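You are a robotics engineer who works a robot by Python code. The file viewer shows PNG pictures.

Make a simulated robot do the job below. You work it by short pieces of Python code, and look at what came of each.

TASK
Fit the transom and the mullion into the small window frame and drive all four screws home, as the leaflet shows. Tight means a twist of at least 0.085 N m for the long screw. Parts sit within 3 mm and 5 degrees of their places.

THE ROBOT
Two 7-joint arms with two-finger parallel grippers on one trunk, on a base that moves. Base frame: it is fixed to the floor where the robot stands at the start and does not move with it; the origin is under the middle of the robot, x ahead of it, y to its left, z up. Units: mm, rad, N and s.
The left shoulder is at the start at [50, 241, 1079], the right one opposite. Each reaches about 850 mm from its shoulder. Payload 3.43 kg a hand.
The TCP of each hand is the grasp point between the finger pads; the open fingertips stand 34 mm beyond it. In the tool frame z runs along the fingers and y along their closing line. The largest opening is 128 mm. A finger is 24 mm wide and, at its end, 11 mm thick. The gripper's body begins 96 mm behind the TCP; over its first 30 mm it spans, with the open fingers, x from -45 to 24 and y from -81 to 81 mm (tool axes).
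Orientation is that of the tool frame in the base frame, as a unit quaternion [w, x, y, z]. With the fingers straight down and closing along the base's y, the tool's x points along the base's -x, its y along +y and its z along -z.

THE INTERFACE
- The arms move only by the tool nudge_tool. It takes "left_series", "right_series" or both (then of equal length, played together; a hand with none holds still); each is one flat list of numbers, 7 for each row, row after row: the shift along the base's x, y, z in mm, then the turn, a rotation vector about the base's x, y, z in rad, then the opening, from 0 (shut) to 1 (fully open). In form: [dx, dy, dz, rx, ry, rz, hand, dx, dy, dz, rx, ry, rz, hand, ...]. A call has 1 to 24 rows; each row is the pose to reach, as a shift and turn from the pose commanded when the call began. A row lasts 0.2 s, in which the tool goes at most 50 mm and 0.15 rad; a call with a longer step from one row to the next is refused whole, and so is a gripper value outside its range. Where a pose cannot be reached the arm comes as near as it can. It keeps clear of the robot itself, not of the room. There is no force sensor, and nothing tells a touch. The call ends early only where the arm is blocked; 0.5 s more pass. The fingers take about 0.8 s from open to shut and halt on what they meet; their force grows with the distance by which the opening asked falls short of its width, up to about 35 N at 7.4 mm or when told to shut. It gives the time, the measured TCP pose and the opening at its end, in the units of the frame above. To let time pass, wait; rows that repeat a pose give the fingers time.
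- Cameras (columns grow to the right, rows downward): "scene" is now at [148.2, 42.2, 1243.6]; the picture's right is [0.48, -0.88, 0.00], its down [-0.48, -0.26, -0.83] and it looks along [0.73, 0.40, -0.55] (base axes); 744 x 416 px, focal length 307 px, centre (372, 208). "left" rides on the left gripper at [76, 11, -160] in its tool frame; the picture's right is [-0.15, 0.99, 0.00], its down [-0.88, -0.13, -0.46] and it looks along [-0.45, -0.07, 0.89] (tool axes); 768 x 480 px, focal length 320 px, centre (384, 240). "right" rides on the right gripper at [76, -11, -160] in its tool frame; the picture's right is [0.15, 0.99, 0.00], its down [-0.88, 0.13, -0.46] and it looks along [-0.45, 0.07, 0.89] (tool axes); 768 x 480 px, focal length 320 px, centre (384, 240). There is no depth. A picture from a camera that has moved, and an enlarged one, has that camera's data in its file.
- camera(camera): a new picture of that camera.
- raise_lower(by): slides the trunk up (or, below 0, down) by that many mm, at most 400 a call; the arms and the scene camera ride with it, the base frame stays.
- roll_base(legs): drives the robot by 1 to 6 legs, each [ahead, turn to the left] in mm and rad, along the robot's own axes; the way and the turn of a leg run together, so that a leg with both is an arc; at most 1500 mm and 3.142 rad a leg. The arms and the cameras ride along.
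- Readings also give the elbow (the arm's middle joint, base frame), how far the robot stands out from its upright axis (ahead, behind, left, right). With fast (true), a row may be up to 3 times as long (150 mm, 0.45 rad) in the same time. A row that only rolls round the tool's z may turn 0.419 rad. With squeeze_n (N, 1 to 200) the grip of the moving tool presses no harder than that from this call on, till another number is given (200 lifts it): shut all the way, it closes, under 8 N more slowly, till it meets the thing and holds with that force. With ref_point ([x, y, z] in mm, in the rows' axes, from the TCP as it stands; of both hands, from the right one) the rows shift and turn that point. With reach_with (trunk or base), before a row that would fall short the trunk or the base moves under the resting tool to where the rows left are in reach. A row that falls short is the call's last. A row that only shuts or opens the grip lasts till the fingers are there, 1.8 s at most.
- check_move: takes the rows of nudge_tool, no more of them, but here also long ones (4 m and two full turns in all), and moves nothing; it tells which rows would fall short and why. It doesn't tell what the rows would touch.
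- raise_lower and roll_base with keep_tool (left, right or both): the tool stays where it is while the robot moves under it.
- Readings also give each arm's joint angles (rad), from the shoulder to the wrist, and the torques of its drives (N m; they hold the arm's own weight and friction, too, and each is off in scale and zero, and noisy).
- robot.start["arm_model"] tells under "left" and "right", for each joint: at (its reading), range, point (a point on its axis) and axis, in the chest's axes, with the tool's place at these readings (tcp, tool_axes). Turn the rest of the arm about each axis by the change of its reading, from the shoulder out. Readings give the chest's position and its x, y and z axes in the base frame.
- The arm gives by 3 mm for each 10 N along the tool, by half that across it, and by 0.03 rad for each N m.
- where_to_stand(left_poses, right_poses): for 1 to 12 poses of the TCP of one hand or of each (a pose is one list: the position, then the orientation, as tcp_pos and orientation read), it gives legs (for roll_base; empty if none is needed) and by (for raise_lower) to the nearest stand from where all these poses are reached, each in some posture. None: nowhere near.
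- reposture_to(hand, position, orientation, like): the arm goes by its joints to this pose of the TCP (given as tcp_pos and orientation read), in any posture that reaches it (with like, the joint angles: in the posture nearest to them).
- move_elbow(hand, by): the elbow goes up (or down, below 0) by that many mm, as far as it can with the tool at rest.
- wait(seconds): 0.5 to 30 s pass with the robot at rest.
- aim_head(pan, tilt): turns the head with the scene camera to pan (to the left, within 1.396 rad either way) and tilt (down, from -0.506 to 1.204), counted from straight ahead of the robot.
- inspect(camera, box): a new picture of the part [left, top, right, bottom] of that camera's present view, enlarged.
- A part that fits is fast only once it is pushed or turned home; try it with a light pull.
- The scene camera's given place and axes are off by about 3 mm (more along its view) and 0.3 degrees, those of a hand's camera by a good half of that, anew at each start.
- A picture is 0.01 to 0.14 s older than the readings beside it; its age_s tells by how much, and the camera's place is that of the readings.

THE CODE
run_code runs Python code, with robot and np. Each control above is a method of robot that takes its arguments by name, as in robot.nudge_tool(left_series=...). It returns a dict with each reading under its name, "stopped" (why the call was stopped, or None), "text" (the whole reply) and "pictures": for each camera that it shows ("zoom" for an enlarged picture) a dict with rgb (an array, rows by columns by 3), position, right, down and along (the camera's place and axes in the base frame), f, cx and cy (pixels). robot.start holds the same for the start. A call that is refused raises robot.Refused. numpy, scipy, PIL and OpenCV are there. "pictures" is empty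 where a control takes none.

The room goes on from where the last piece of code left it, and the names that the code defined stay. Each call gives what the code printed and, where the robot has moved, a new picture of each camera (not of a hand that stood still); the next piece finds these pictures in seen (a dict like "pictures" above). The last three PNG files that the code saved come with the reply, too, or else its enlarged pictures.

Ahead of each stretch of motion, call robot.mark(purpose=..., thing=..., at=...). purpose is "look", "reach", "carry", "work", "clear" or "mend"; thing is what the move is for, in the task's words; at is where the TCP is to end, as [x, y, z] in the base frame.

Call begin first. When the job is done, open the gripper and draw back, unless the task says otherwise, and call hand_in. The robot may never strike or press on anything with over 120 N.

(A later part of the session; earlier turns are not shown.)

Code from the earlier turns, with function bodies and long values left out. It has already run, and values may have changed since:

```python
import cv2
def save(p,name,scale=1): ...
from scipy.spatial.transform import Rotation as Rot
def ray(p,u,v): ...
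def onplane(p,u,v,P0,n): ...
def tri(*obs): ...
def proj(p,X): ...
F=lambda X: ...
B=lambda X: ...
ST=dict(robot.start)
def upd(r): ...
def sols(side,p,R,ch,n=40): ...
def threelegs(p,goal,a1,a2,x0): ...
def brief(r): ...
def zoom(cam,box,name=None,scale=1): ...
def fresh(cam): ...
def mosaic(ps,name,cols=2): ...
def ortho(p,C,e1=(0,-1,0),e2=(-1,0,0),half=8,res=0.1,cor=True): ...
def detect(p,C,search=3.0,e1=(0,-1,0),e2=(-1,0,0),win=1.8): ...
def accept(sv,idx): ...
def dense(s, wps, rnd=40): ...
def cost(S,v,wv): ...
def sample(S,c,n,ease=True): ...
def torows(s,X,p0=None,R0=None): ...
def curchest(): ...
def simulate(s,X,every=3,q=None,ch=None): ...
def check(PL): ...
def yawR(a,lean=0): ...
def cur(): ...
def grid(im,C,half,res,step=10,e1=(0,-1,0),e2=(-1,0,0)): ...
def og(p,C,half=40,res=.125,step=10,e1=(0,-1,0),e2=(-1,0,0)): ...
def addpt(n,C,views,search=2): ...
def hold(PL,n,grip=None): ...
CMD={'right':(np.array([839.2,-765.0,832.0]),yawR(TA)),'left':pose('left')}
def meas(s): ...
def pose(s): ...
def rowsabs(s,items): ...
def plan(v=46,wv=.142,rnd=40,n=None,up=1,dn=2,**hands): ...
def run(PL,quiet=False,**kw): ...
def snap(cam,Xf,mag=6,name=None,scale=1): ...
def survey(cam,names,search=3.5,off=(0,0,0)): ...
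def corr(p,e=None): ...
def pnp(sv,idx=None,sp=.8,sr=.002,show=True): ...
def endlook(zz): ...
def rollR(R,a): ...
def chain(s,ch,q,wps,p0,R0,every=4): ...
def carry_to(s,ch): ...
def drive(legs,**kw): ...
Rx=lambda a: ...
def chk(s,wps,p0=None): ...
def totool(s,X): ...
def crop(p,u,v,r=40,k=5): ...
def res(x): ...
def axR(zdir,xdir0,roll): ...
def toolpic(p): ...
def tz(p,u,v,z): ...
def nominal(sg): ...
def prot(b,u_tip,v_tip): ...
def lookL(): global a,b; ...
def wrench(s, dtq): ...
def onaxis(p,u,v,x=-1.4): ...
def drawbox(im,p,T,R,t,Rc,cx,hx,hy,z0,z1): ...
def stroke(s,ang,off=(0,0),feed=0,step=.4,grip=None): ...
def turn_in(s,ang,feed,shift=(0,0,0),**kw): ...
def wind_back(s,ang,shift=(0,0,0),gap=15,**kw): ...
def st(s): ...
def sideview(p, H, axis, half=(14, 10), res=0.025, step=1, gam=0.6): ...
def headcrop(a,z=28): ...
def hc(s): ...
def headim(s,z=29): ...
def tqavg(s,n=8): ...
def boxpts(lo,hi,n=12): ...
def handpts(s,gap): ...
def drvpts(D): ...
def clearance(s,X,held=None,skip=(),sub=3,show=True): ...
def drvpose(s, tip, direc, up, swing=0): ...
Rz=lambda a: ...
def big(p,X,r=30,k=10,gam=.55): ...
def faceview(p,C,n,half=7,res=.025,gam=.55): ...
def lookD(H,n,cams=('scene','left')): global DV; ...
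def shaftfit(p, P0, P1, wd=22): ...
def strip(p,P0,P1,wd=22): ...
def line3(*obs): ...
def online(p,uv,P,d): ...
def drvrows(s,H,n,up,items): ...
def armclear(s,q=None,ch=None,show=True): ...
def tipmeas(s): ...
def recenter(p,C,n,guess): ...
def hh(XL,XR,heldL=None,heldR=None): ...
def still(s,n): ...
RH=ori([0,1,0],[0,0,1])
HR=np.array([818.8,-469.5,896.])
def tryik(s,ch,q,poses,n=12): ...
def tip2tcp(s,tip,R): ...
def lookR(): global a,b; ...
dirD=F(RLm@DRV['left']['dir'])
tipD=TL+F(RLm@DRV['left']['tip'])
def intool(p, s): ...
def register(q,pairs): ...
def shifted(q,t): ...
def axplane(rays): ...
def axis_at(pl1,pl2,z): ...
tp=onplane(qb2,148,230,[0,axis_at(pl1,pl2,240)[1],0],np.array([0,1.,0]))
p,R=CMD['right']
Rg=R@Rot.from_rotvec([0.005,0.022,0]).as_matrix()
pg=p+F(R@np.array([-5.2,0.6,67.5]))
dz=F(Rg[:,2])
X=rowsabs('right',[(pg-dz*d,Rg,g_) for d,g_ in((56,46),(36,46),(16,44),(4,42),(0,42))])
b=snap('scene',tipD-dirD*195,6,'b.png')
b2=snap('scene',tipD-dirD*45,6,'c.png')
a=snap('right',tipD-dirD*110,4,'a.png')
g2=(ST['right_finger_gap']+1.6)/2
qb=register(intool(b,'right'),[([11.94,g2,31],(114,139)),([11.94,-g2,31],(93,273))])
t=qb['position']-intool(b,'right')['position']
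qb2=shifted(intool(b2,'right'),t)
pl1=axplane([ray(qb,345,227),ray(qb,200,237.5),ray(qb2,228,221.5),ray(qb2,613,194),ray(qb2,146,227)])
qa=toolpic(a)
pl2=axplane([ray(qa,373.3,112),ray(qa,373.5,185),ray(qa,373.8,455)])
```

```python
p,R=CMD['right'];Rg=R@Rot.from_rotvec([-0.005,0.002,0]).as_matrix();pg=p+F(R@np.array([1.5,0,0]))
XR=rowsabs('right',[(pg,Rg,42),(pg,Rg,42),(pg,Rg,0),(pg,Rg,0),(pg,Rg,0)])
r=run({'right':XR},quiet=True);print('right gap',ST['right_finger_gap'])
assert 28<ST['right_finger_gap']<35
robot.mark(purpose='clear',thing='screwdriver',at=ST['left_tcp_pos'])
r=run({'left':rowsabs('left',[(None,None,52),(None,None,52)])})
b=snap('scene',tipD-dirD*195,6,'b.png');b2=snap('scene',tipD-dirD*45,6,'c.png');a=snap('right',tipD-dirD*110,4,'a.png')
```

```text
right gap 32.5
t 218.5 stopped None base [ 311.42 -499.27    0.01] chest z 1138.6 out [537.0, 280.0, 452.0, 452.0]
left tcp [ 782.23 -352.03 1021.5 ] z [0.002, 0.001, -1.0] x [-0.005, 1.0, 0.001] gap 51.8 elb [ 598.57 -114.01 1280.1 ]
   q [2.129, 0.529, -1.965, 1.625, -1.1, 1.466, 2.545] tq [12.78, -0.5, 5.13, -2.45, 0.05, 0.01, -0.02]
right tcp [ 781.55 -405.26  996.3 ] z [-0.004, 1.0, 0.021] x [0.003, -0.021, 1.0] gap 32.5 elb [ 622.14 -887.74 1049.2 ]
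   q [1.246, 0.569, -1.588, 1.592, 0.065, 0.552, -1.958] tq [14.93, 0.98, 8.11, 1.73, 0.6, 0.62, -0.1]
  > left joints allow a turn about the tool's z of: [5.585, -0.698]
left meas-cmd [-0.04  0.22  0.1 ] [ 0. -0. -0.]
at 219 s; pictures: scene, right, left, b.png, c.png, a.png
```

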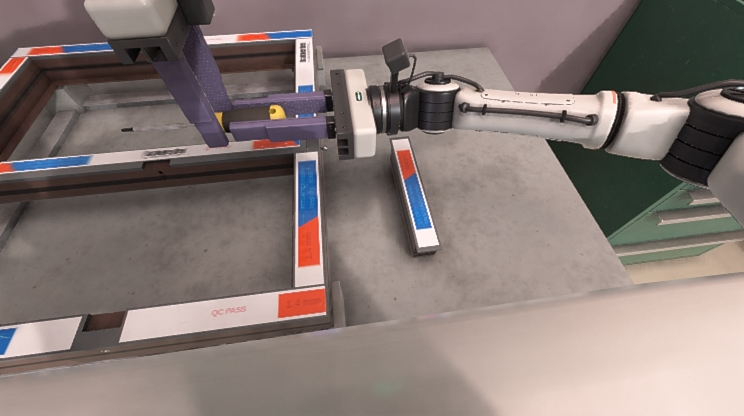

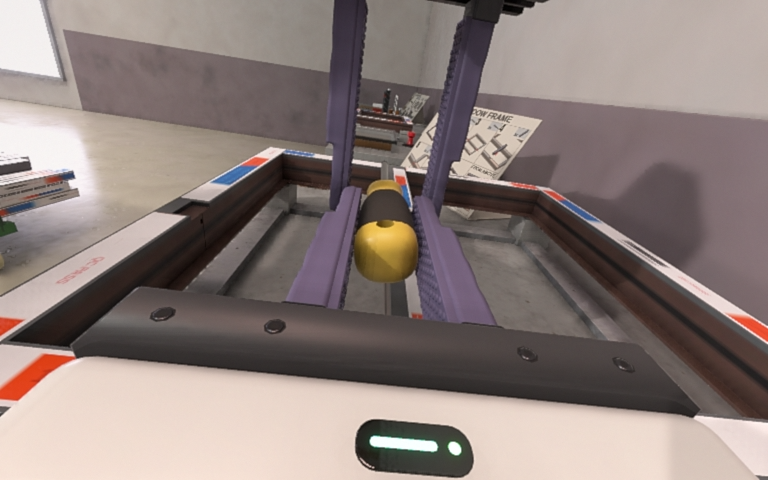

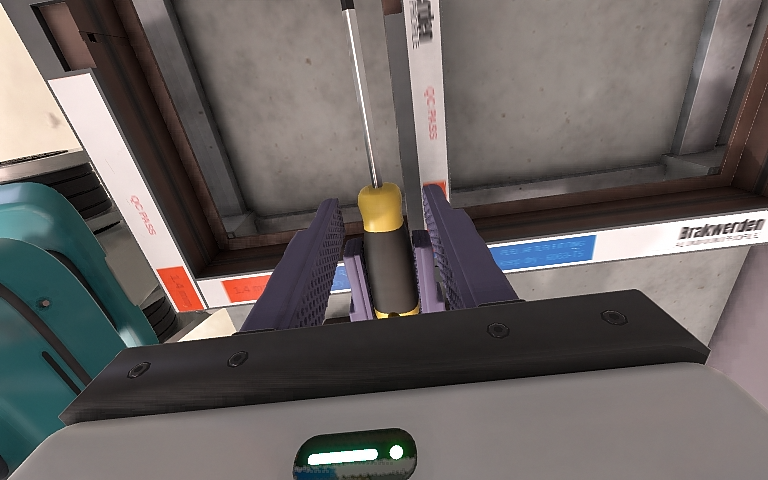

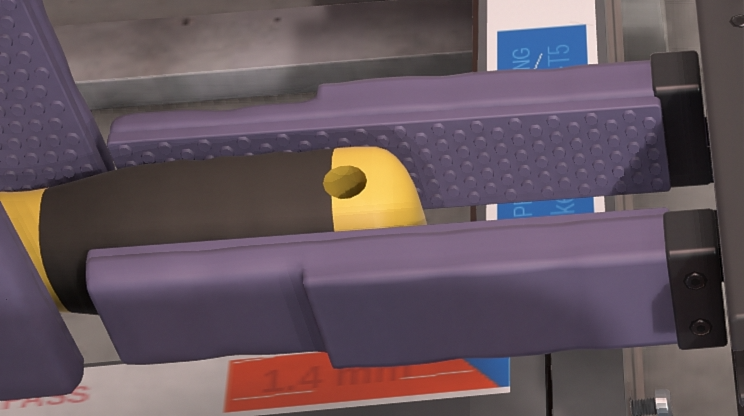

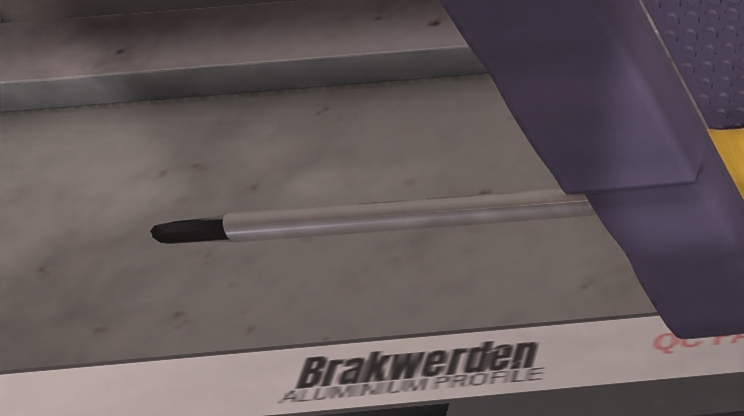

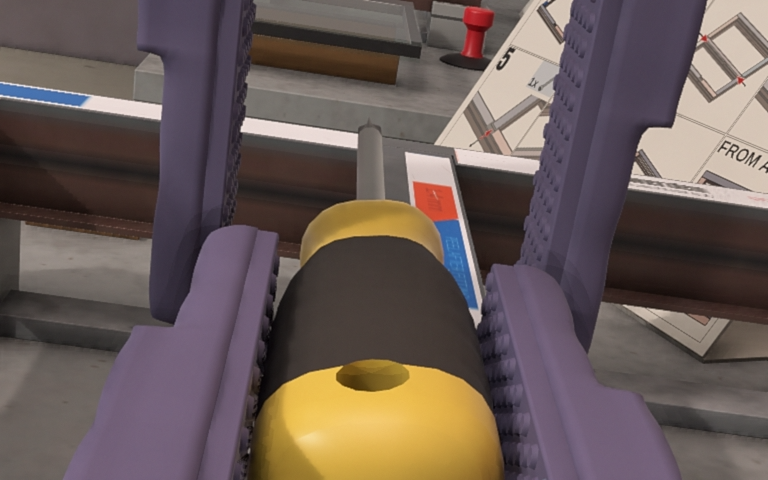

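```python
g2=(ST['right_finger_gap']+1.6)/2
qb=register(intool(b,'right'),[([11.94,g2,31],(109,145)),([11.94,-g2,31],(88,250))])
t=qb['position']-intool(b,'right')['position'];qb2=shifted(intool(b2,'right'),t)
print('finger roots',onplane(qb,659,97,[0,g2,0],np.array([0,1.,0])),onplane(qb,664,209,[0,-g2,0],np.array([0,1.,0])))
pl1=axplane([ray(qb,345,228.3),ray(qb2,232,226.7),ray(qb2,582,202),ray(qb2,150,233)])
qa=toolpic(a);pl2=axplane([ray(qa,369.3,121),ray(qa,371.3,195),ray(qa,376,470)])
for z in(-20,0,31,171): print(axis_at(pl1,pl2,z))
print('tip',tri((qb2,150,233),(qa,369.3,119.5)),tz(a,369.3,119.5,172))
```

```text
reg [-0.4  -1.28 -2.77] [-1.4 -0.4  1.3  0.4]
finger roots [ 14.72  17.05 -88.52] [ 11.94 -17.05 -87.51]
plane res mrad [ 0.17  0.17 -0.41  0.08]
plane res mrad [-0.21  0.26 -0.06]
[ -1.17   0.04 -20.  ]
[-1.17 -0.03  0.  ]
[-1.19 -0.14 31.  ]
[ -1.23  -0.62 171.  ]
tip (array([ -0.67,  -0.92, 170.76]), array([0.2, 0.2])) [ -0.78  -0.77 172.  ]
at 219 s; pictures: none, as the robot has not moved
```

```python
DRV={'right':{'tip':np.array([-.7,-.8,171.]),'dir':np.array([0,0,1.])}}
HT=np.array([819.8,-485,894.6])
def drv2tcp(tip,R,s='right'): return np.array(tip,float)-F(R@DRV[s]['tip'])
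pre=drv2tcp(HT+[0,-9,0],RH);print(pre)
robot.mark(purpose='carry',thing='screwdriver',at=B(pre+[0,12,0]).tolist())
g=CMD['right'][0]
PL=plan(right=[(g+[0,-40,-28],RH,0),(pre+[-8,-12,62],RH,0),(pre+[0,-14,4],RH,0),(pre,RH,0)],v=36,rnd=18,dn=2)
print(len(PL['right']));clearance('right',PL['right'],held=drvpts(DRV['right']));hh(still('left',len(PL['right'])),PL['right']);simulate('right',PL['right']);check(PL)
r=run(PL)
a=snap('right',HT,6,'a.png');b=snap('scene',HT+[0,-20,0],6,'b.png')
```

```text
[ 820.6 -665.   895.3]
12
right clearance {('held', 'right'): (21.5, 11)}
hand-hand (26.0, 0)
2 [ 788. -480.  967.] [ 1.21  0.73 -1.61  1.58  0.04  0.71 -1.99] 0.0 elb [ 594. -929. 1052.]
5 [ 800. -577.  962.] [ 1.21  0.89 -1.61  1.49  0.04  0.97 -1.98] 0.0 elb [ 563. -967. 1064.]
8 [ 813. -673.  952.] [ 1.21  0.97 -1.62  1.27  0.03  1.26 -1.98] 0.0 elb [ 545. -982. 1069.]
11 [ 821. -665.  895.] [ 1.11  0.84 -1.63  1.09  0.04  1.32 -2.08] 0.0 elb [ 563. -957. 1040.]
every row is in reach
t 221.3 stopped None base [ 311.16 -499.82    0.01] chest z 1137.2 out [571.0, 280.0, 452.0, 520.0]
left tcp [ 782.23 -352.03 1021.5 ] z [0.002, 0.001, -1.0] x [-0.005, 1.0, 0.001] gap 51.8 elb [ 598.57 -114.01 1280.1 ]
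   q [2.131, 0.527, -1.963, 1.625, -1.098, 1.468, 2.543] tq [12.57, -0.6, 5.33, -2.51, 0.06, 0.02, -0.03]
right tcp [ 819.59 -663.44  895.1 ] z [-0.002, 1.0, -0.003] x [-0.006, 0.003, 1.0] gap 32.5 elb [ 562.39 -959.3  1037.8 ]
   q [1.105, 0.848, -1.613, 1.1, 0.03, 1.314, -2.08] tq [14.42, 3.19, 6.32, 1.02, 0.94, 0.69, -0.06]
  > right joints allow a turn about the tool's z of: [5.411, -1.047]
right meas-cmd [-1.01  1.56 -0.2 ] [-2.83 -5.66  2.04]
at 221 s; pictures: scene, right, a.png, b.png
```

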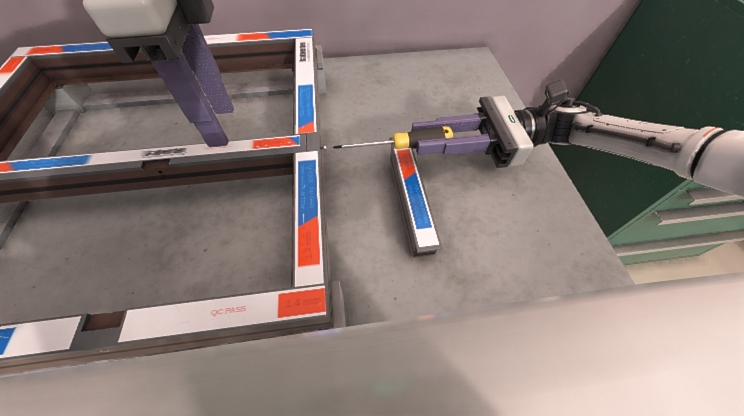

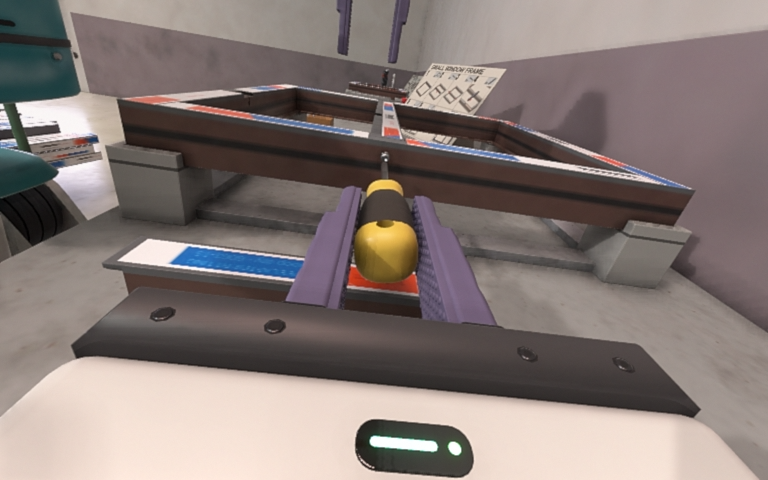

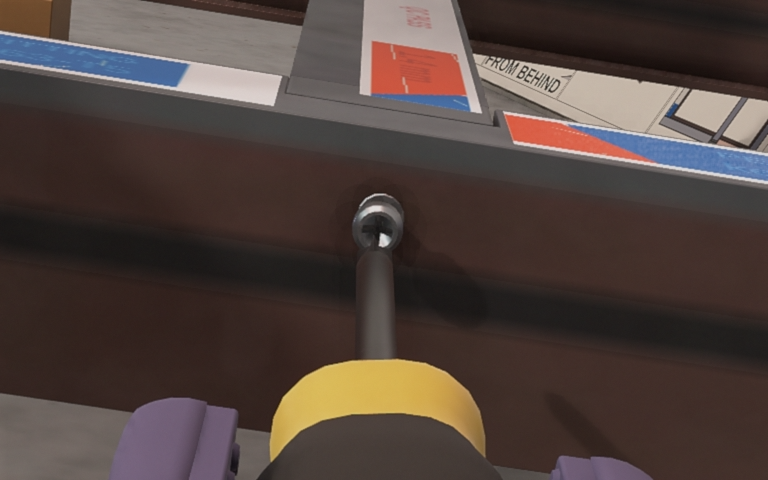

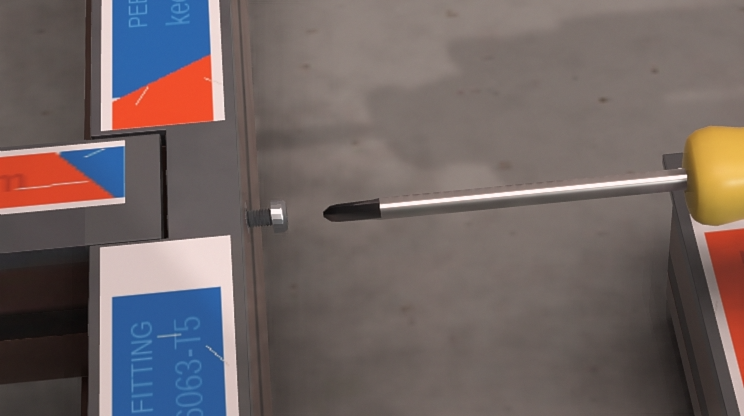

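```python
def cropk(p,u,v,r=40,k=7,gam=.5):
    u=int(u);v=int(v);im=np.asarray(p['rgb']);M=np.array([[k,0,-(u-r)*k+(k-1)/2],[0,k,-(v-r)*k+(k-1)/2]],float)
    o=cv2.warpAffine(im,M,(2*r*k,2*r*k),flags=cv2.INTER_CUBIC);o=np.clip(255*(o/255.)**gam,0,255).astype(np.uint8)
    for t in range(0,2*r):
        if (u-r+t)%10==0: cv2.line(o,(t*k+k//2,0),(t*k+k//2,8),(0,255,0),1);cv2.putText(o,str(u-r+t),(t*k-6,20),0,.35,(255,255,0),1)
        if (v-r+t)%10==0: cv2.line(o,(0,t*k+k//2),(8,t*k+k//2),(0,255,0),1);cv2.putText(o,str(v-r+t),(10,t*k+8),0,.35,(255,255,0),1)
    return o
mosaic([cropk(a,378,232,40,8),cropk(b,292,215,64,5)],'a.png')
print('tip px',proj(toolpic(a),DRV['right']['tip']),'axis dir px',proj(toolpic(a),DRV['right']['tip']+[0,0,10]))
```

```text
tip px [373.82 240.1 ] axis dir px [373.79 226.93]
at 221 s; pictures: a.png
```

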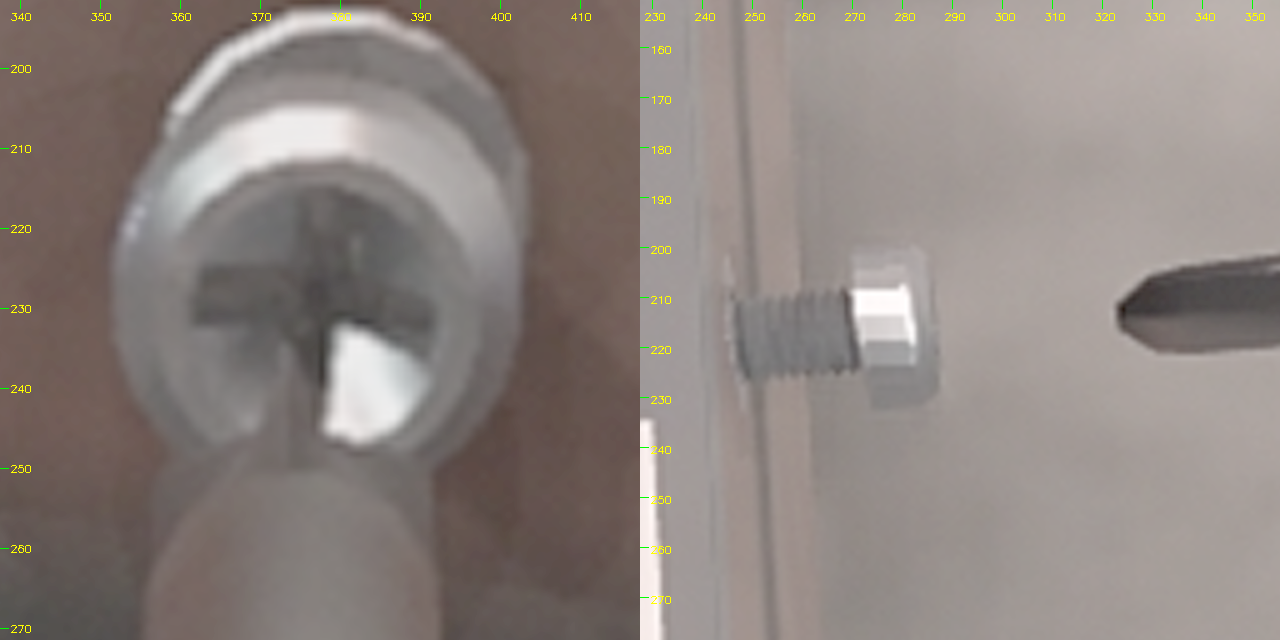

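```python
g=CMD['right'][0];tq0=np.array(ST['right_joint torques']);o=np.array([.6,0,-.7])
robot.mark(purpose='work',thing='right side screw',at=B(g+[0,22,0]).tolist())
r=run({'right':rowsabs('right',[(g+o+[0,d,0],None,0) for d in(6,11,15,16.5)])})
print(wrench('right',np.array(ST['right_joint torques'])-tq0))
def lookS(name='a.png'):
    global b
    b=snap('scene',HR+[0,-14,0],6);u_,v_=proj(corr(b),B(HR+[0,-14,0]));o=cropk(b,u_,v_,64,8)[256:-256]
    if name: save(o,name)
    return o
o=lookS()
```

```text
t 222.3 stopped None base [ 312.49 -502.39    0.01] chest z 1136.9 out [571.0, 280.0, 451.0, 519.0]
left tcp [ 781.94 -352.68 1022.3 ] z [0.002, 0.001, -1.0] x [-0.005, 1.0, 0.001] gap 51.8 elb [ 596.06 -115.47 1280.3 ]
   q [2.133, 0.527, -1.963, 1.623, -1.096, 1.47, 2.543] tq [12.7, -0.57, 5.19, -2.37, 0.03, 0.0, 0.0]
right tcp [ 819.77 -650.99  894.4 ] z [-0.003, 1.0, 0.003] x [-0.003, -0.003, 1.0] gap 32.5 elb [ 567.09 -957.44 1041.  ]
   q [1.127, 0.836, -1.653, 1.124, 0.063, 1.281, -2.096] tq [14.1, 0.64, 6.2, 2.46, 0.67, 0.44, -0.06]
  > right joints allow a turn about the tool's z of: [5.411, -1.047]
right meas-cmd [-1.43 -2.49 -0.2 ] [ 2.55 -3.39  3.17]
[ 0.32  5.51 -1.23]
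at 222 s; pictures: scene, right, a.png
```

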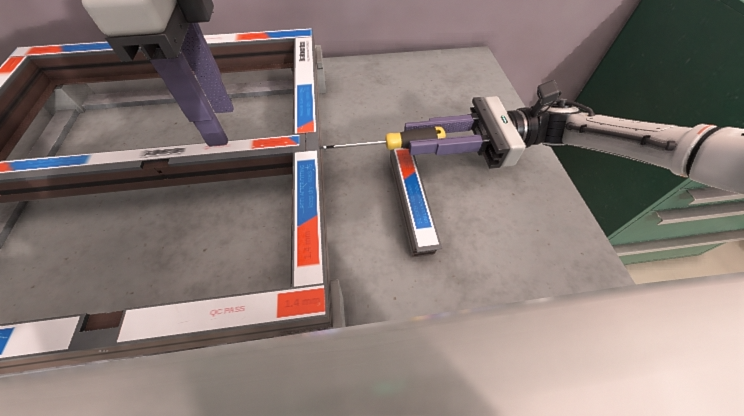

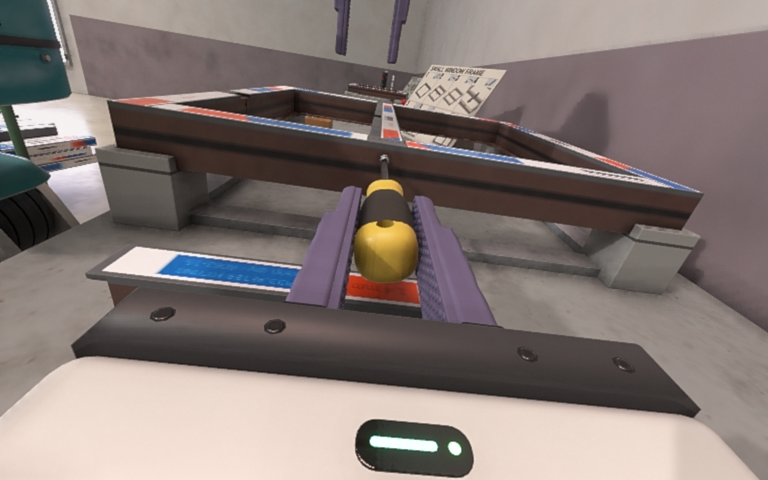

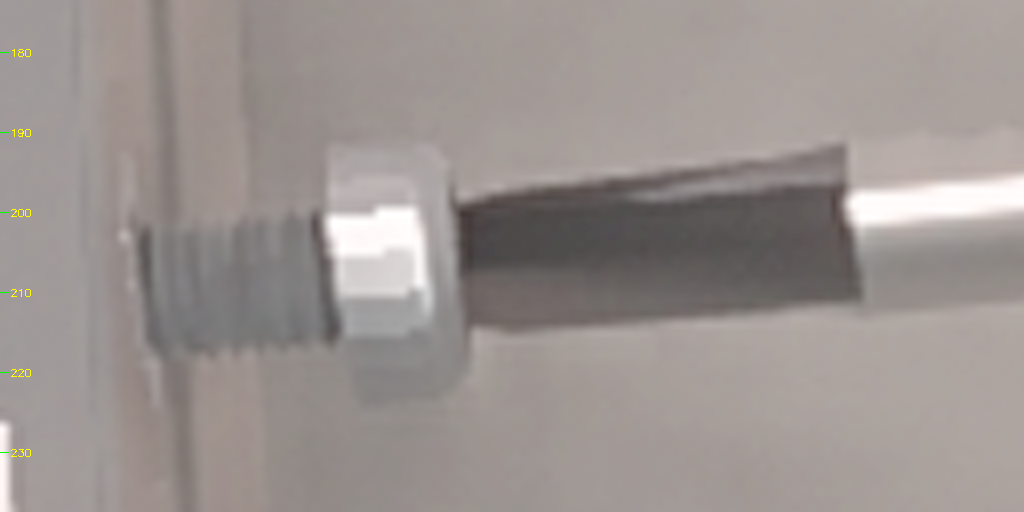

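```python
def rollrows(s,ang,p=None,R=None,step=.41,grip=0):
    p=CMD[s][0] if p is None else p;R=CMD[s][1] if R is None else R;n=int(np.ceil(abs(ang)/step))
    return [(p,rollR(R,ang*k/n),grip) for k in range(1,n+1)]
def rep(s='right'):
    print('t',ST['t'],'q',ST[s+'_joint angles'],'tq',ST[s+'_joint torques'],'m-c',(meas(s)[0]-CMD[s][0]).round(1),'tip',tipmeas(s).round(1),'elb',F(ST[s+'_elbow']).round(0),'gap',ST[s+'_finger_gap'])
g,R=CMD['right'];g=g+[0,1.0,0]
r=run({'right':rowsabs('right',[(g,R,0)]+rollrows('right',4.44,g,R))},quiet=True);rep();o=lookS()
```

```text
t 225.1 q [1.407, 0.768, -2.189, 1.136, 0.445, 1.321, 2.128] tq [15.3, -0.63, 6.44, 0.09, 1.05, 0.53, 0.0] m-c [-2.4 -2.1 -0.3] tip [ 819.7 -478.6  893.1] elb [ 593. -943. 1084.] gap 32.5
at 225 s; pictures: scene, right, a.png
```

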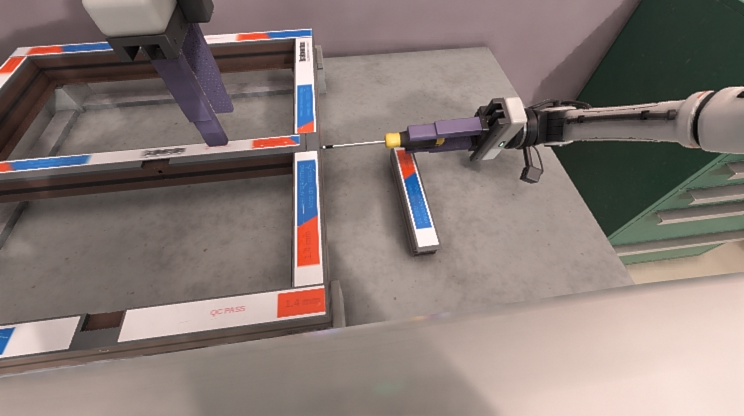

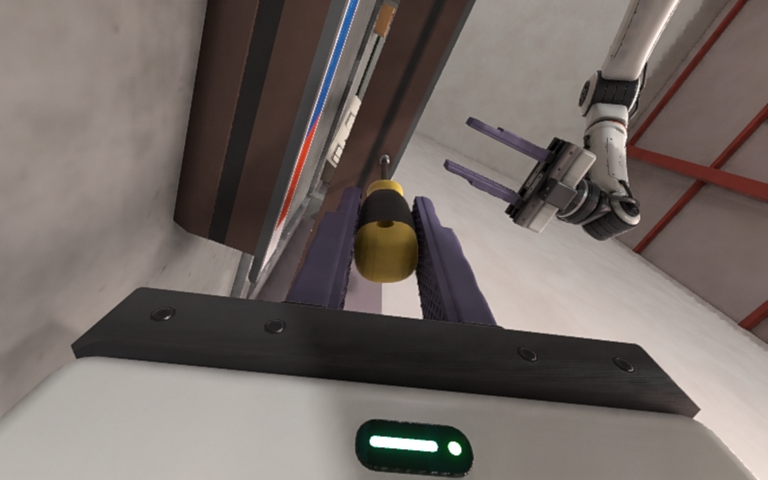

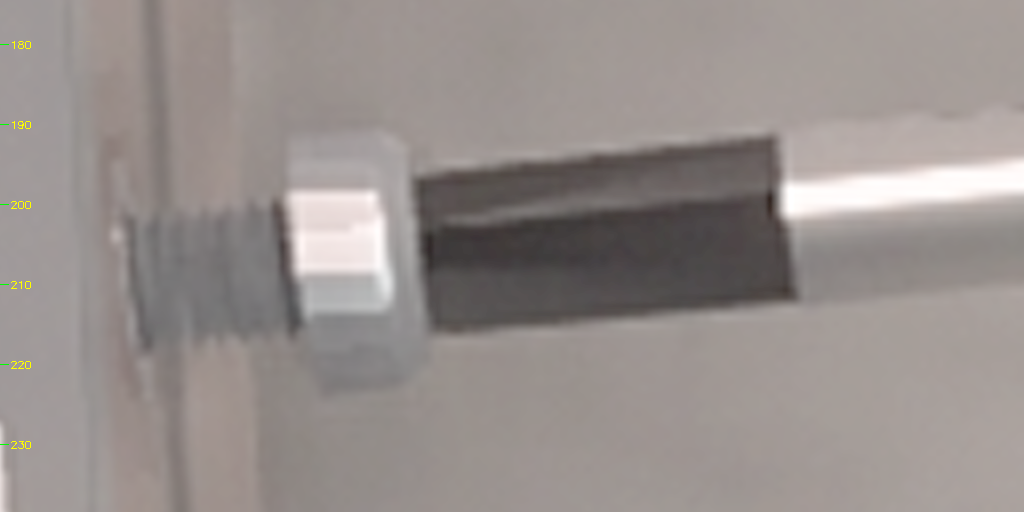

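```python
AXD=np.array([0,1.,0])
def rewind(s,ang,feed,back=7.5,off=(0,0,0)):
    g,R=CMD[s];gb=g-AXD*back+np.array(off,float);Rb=rollR(R,-ang)
    it=[(g-AXD*back*.6,R,0),(gb,R,0)]+rollrows(s,-ang,gb,R)+[(gb+AXD*back*.6,Rb,0),(gb+AXD*(back+feed),Rb,0)]
    r=run({s:rowsabs(s,it)},quiet=True);rep(s)
def turn(s,ang,**kw):
    r=run({s:rowsabs(s,rollrows(s,ang,**kw))},quiet=True);rep(s)
rewind('right',4.835,1.0);o=lookS(None)
a=snap('right',HT,6);u_,v_=proj(toolpic(a),DRV['right']['tip'])
save(np.hstack([o,cropk(a,u_,v_,32,8)]),'a.png')
```

```text
t 228.5 q [0.846, 0.796, -1.136, 1.121, -0.305, 1.302, -2.288] tq [12.89, 1.47, 5.56, 4.07, 0.79, 0.06, -0.04] m-c [-0.5 -3.3  0.4] tip [ 819.9 -478.8  894.5] elb [ 545. -949.  991.] gap 32.5
at 229 s; pictures: scene, right, a.png
```

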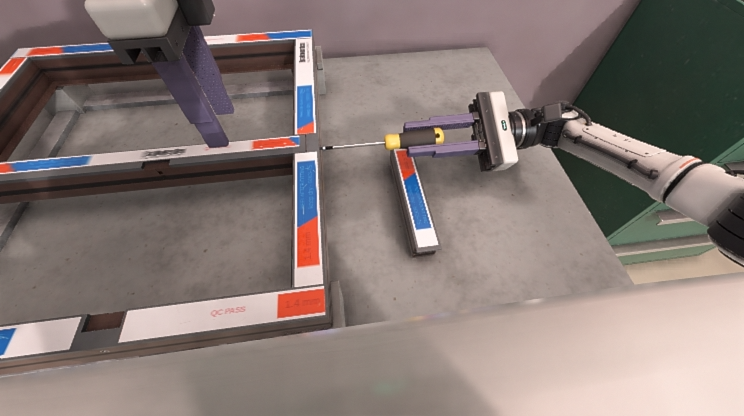

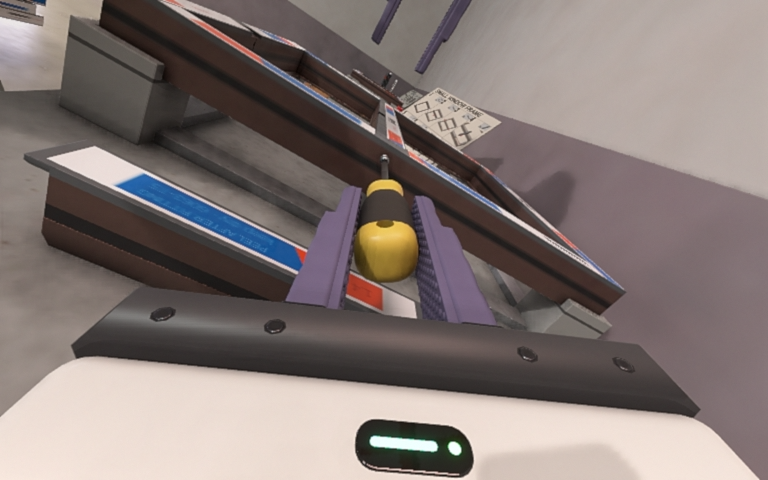

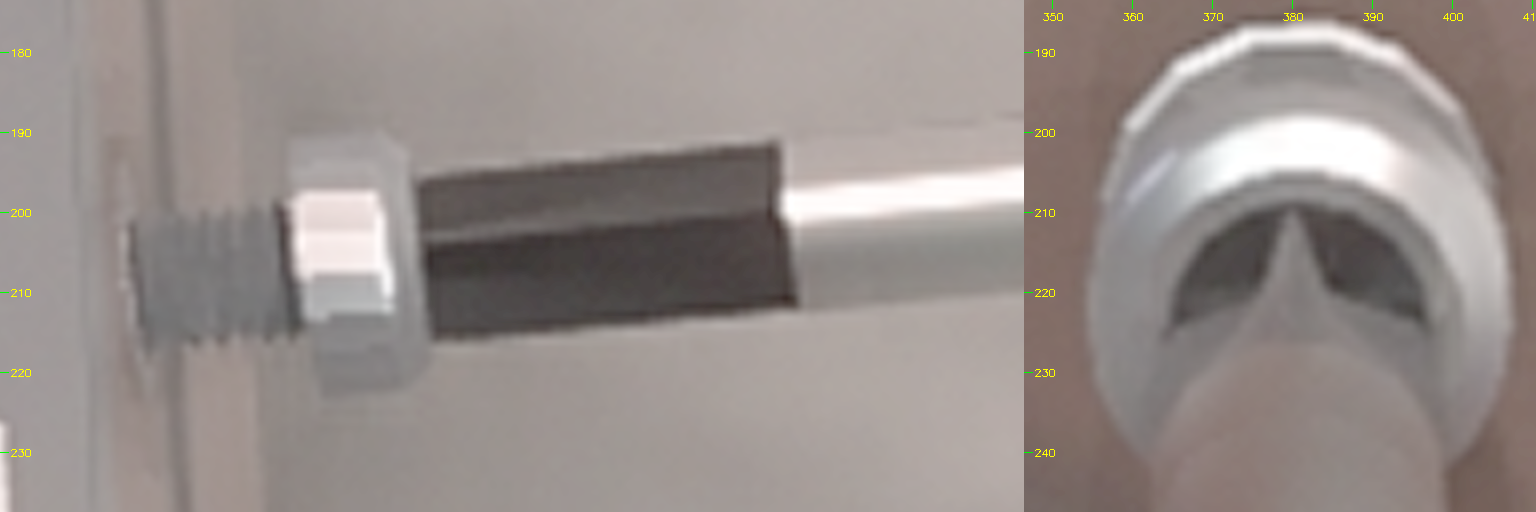

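```python
ims=[]
for k in range(3):
    turn('right',4.835);ims.append(lookS(None)[100:420])
    if F(ST['right_elbow'])[2]<930: break
    if k<2: rewind('right',4.835,1.0)
save(np.vstack(ims),'a.png')
```

```text
t 231.4 q [1.379, 0.777, -2.135, 1.134, 0.408, 1.314, 2.149] tq [14.79, -0.55, 6.63, 0.55, 1.07, 0.76, 0.01] m-c [-2.  -2.6 -1.6] tip [ 819.7 -478.1  892.3] elb [ 590. -946. 1081.] gap 32.5
t 234.9 q [0.857, 0.801, -1.152, 1.129, -0.297, 1.293, -2.288] tq [13.48, 1.59, 5.29, 3.75, 0.78, -0.3, -0.07] m-c [-3.  -1.9  1.6] tip [ 817.5 -476.4  895.3] elb [ 544. -947.  994.] gap 32.5
t 237.8 q [1.37, 0.773, -2.122, 1.126, 0.396, 1.314, 2.152] tq [14.39, 0.08, 6.77, 0.19, 1.13, 0.81, -0.1] m-c [-1.2 -2.2 -0.4] tip [ 820.1 -476.7  893.1] elb [ 592. -942. 1079.] gap 32.5
t 241.4 q [0.852, 0.801, -1.143, 1.129, -0.305, 1.293, -2.293] tq [13.83, 0.24, 6.44, 4.11, 1.25, -0.2, -0.12] m-c [-1.2 -4.2 -0.6] tip [ 819.  -477.7  892.5] elb [ 543. -950.  994.] gap 32.5
t 244.2 q [1.368, 0.775, -2.121, 1.131, 0.396, 1.306, 2.152] tq [14.24, -0.58, 6.81, 0.72, 1.09, 1.1, -0.06] m-c [-2.4 -2.7 -0.5] tip [ 819.1 -476.2  893. ] elb [ 593. -942. 1082.] gap 32.6
at 244 s; pictures: scene, right, a.png
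```

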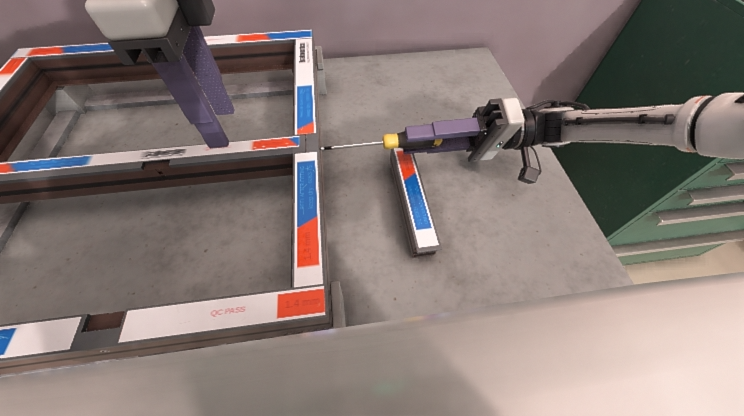

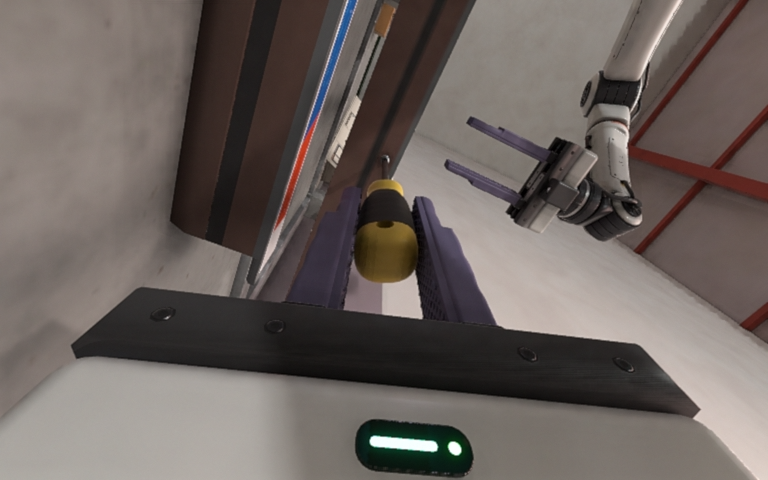

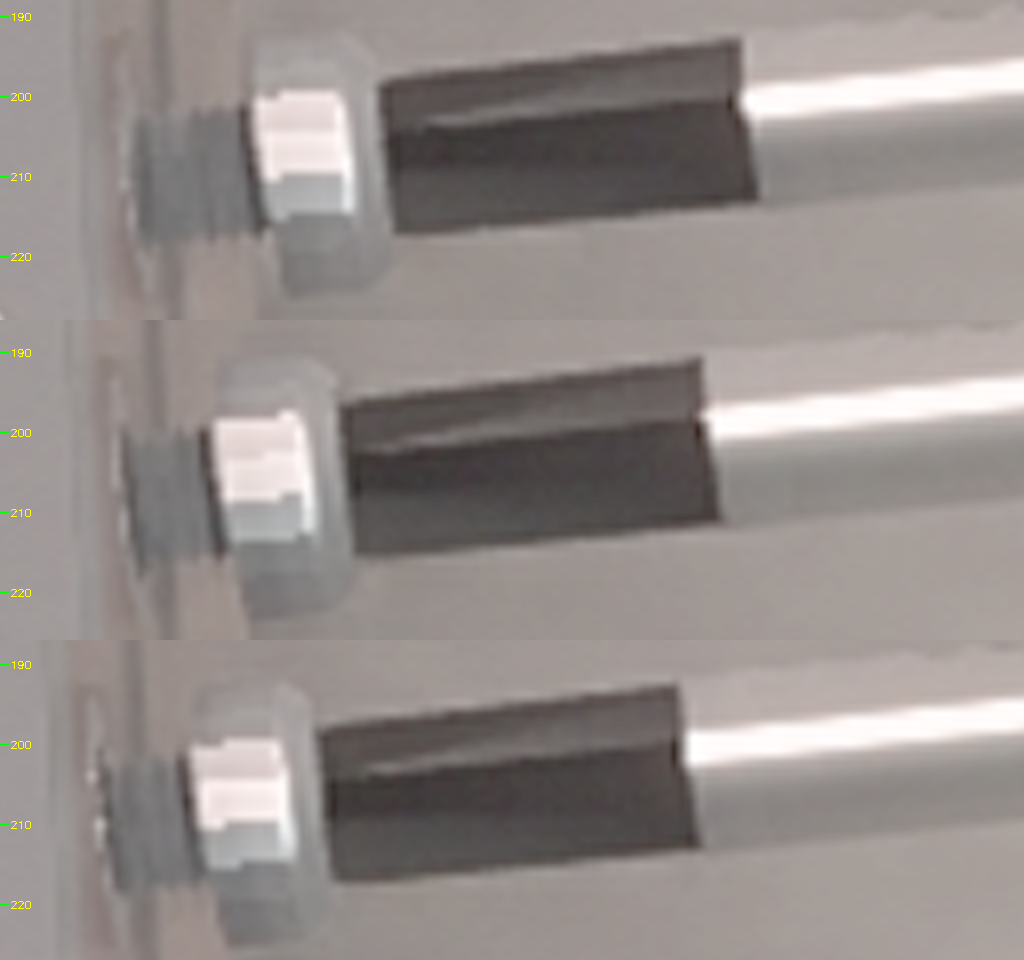

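```python
ims=[]
rewind('right',4.835,0.0,back=11);ims.append(lookS(None)[100:420])
turn('right',4.835);ims.append(lookS(None)[100:420])
save(np.vstack(ims),'a.png')
```

```text
t 247.6 q [0.86, 0.803, -1.164, 1.134, -0.293, 1.283, -2.295] tq [12.7, 1.63, 6.16, 2.93, 1.0, 0.29, -0.17] m-c [-1.4 -3.6  1. ] tip [ 819.7 -477.1  893.9] elb [ 542. -949.  998.] gap 32.6
t 250.5 q [1.381, 0.764, -2.15, 1.129, 0.422, 1.312, 2.138] tq [14.46, -0.12, 6.53, 0.1, 0.97, 0.97, -0.07] m-c [-2.  -1.7 -0.3] tip [ 819.8 -475.2  892.8] elb [ 593. -944. 1087.] gap 32.6
at 250 s; pictures: scene, a.png
```

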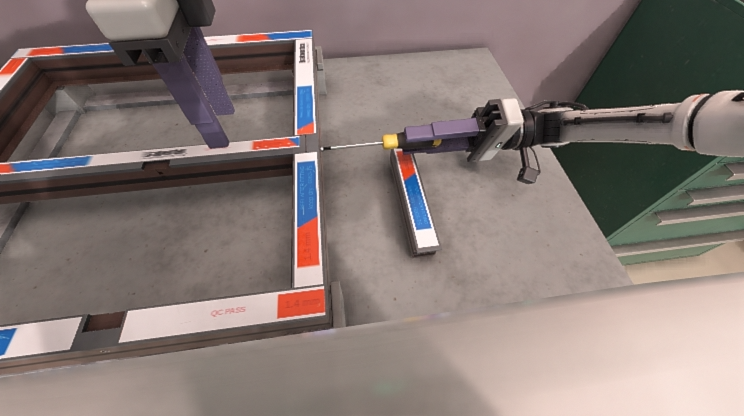

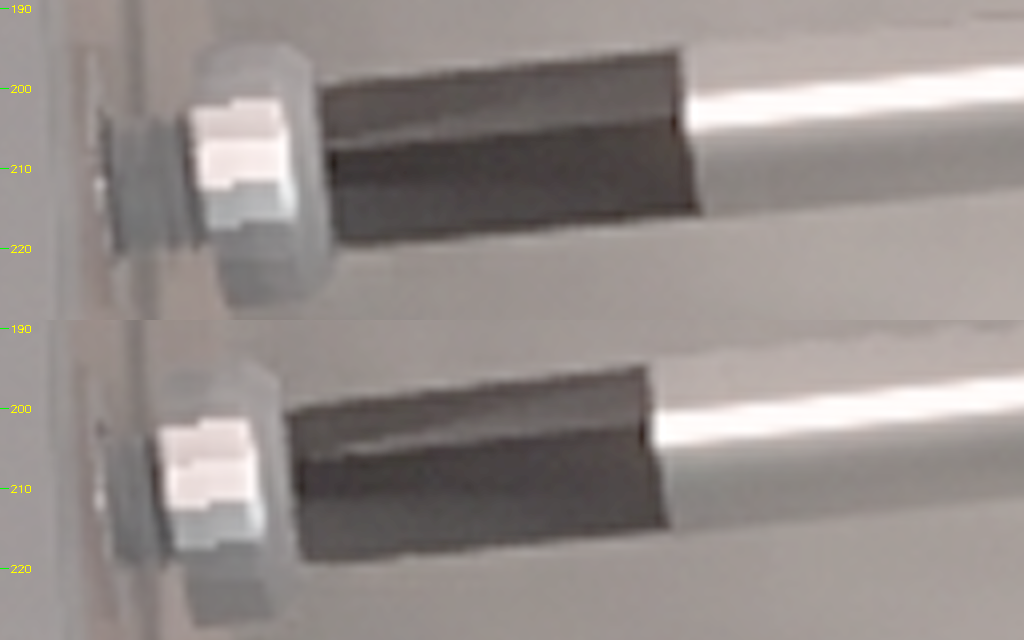

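```python
ims=[]
rewind('right',4.835,1.2,back=11)
turn('right',4.835);ims.append(lookS(None)[100:420])
rewind('right',4.835,1.2,back=11);ims.append(lookS(None)[100:420])
save(np.vstack(ims),'a.png')
r=robot.camera(camera='scene');print([k for k in r.keys()])
```

```text
t 254.0 q [0.867, 0.803, -1.176, 1.136, -0.281, 1.281, -2.3] tq [13.9, 1.31, 6.2, 3.02, 0.85, 0.08, -0.05] m-c [-1.6 -2.2  0.4] tip [ 819.1 -474.5  893.9] elb [ 547. -950.  995.] gap 32.6
t 256.9 q [1.393, 0.764, -2.157, 1.136, 0.424, 1.309, 2.142] tq [14.93, 0.2, 6.74, 0.71, 1.18, 0.82, -0.15] m-c [-2.4 -1.3 -1.3] tip [ 819.  -473.6  892. ] elb [ 594. -941. 1085.] gap 32.6
t 260.4 q [0.86, 0.796, -1.162, 1.131, -0.291, 1.285, -2.297] tq [14.26, 1.44, 6.05, 3.12, 1.05, 0.1, -0.07] m-c [-2.5 -2.5 -1.2] tip [ 817.3 -473.6  892.3] elb [ 545. -947.  997.] gap 32.6
['stopped', 'text', 'taken', 'pictures']
at 260 s; pictures: scene, right, a.png
```

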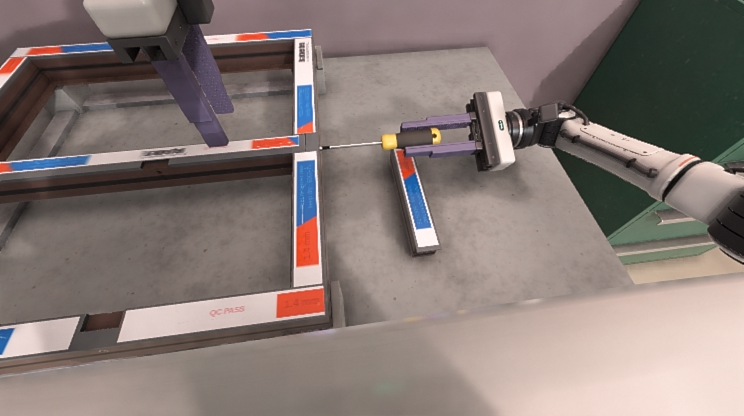

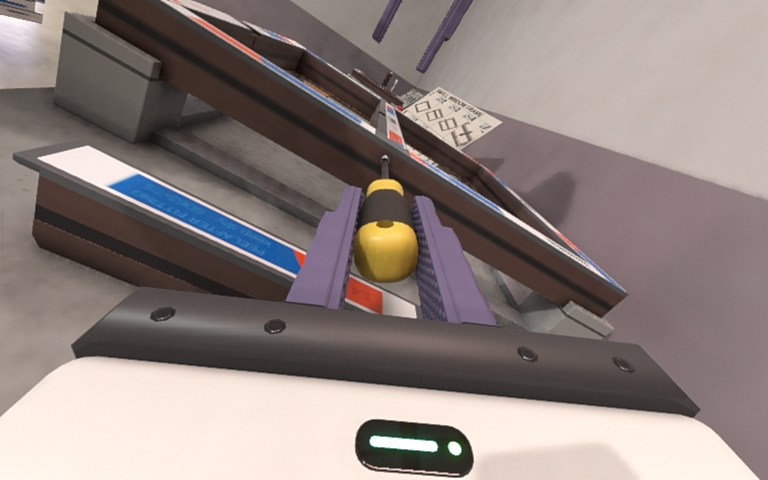

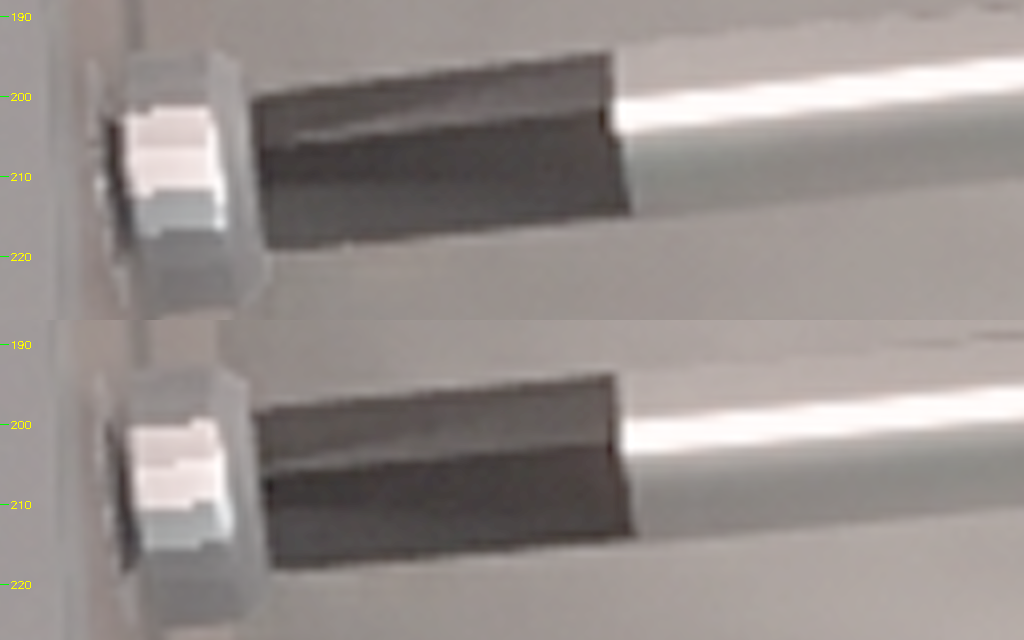

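```python
g,R=CMD['right'];g=g+[0,1.0,0];LOG=[];ims=[];Rs0=R
r=run({'right':rowsabs('right',[(g,R,0)]+rollrows('right',2.05,g,R))},quiet=True);tot=2.05
def logit(s='right'):
    t1=ST[s+'_joint torques'][6];lag=Rot.from_matrix(CMD[s][1].T@meas(s)[1]).as_rotvec()[2]
    LOG.append((round(tot,2),t1,round(lag*1000,1),round(float((meas(s)[0]-CMD[s][0])@AXD),1),ST[s+'_finger_gap']));print(LOG[-1]);return t1
logit();ims.append(lookS(None)[100:420,:512])
for k in range(3):
    r=run({'right':rowsabs('right',rollrows('right',.4))},quiet=True);tot+=.4;t1=logit();ims.append(lookS(None)[100:420,:512])
    if t1>.08: break
mosaic(ims,'a.png')
```

```text
(2.05, -0.14, np.float64(-8.6), -3.0, 32.6)
(2.45, -0.06, np.float64(-0.5), -3.0, 32.6)
(2.85, -0.1, np.float64(-7.5), -2.8, 32.6)
(3.25, -0.06, np.float64(-3.0), -3.0, 32.6)
at 264 s; pictures: scene, right, a.png
```

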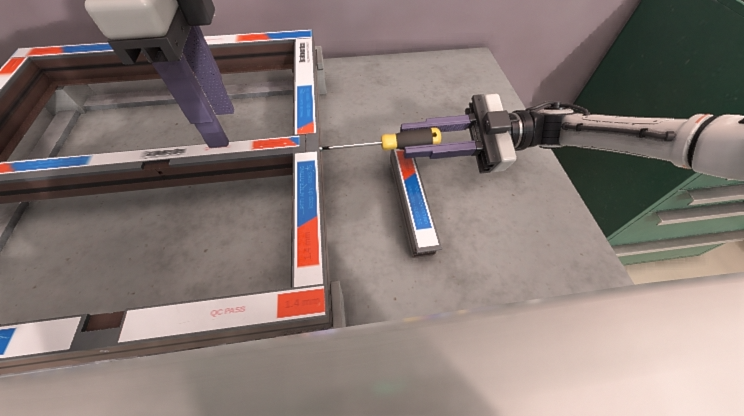

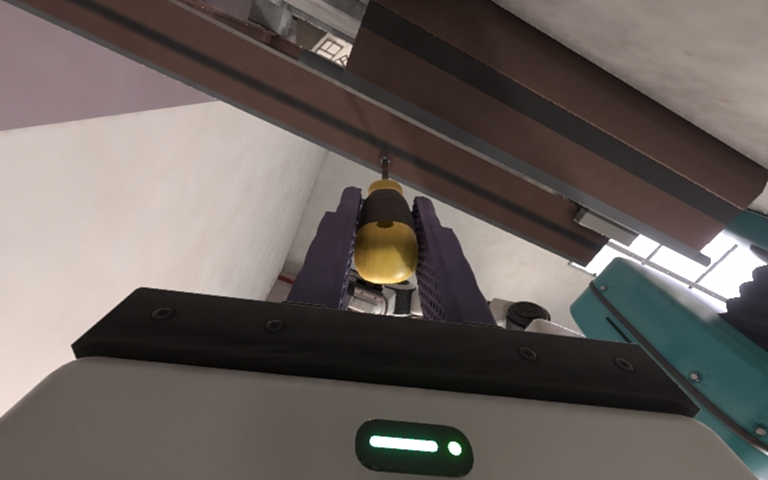

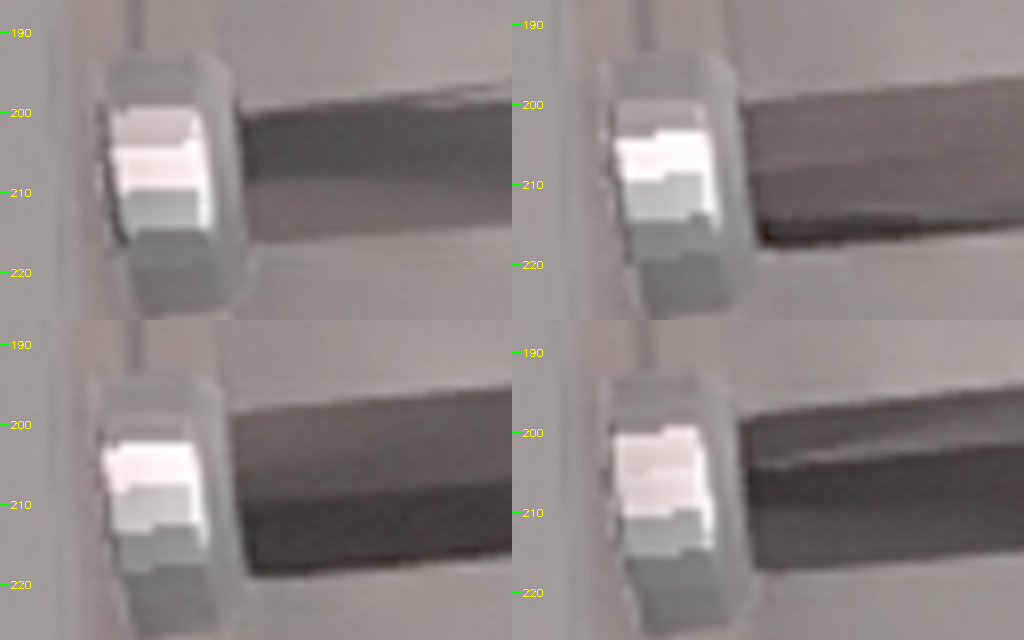

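```python
ims=[]
for k in range(4):
    r=run({'right':rowsabs('right',rollrows('right',.3))},quiet=True);tot+=.3;t1=logit();ims.append(lookS(None)[100:420,:512])
    if t1>.08: break
mosaic(ims+[ims[-1]]*(len(ims)%2),'a.png');rep()
```

```text
(3.55, -0.1, np.float64(-4.9), -2.9, 32.6)
(3.85, -0.09, np.float64(-4.9), -2.9, 32.6)
(4.15, -0.07, np.float64(-2.9), -2.9, 32.6)
(4.45, -0.05, np.float64(-8.6), -2.8, 32.6)
t 266.1 q [1.339, 0.78, -2.066, 1.131, 0.361, 1.292, 1.78] tq [14.94, -0.31, 6.28, 0.73, 0.92, 0.7, -0.05] m-c [-1.6 -2.8 -1.5] tip [ 820.4 -472.9  892.3] elb [ 590. -941. 1077.] gap 32.6
at 266 s; pictures: scene, right, a.png
```

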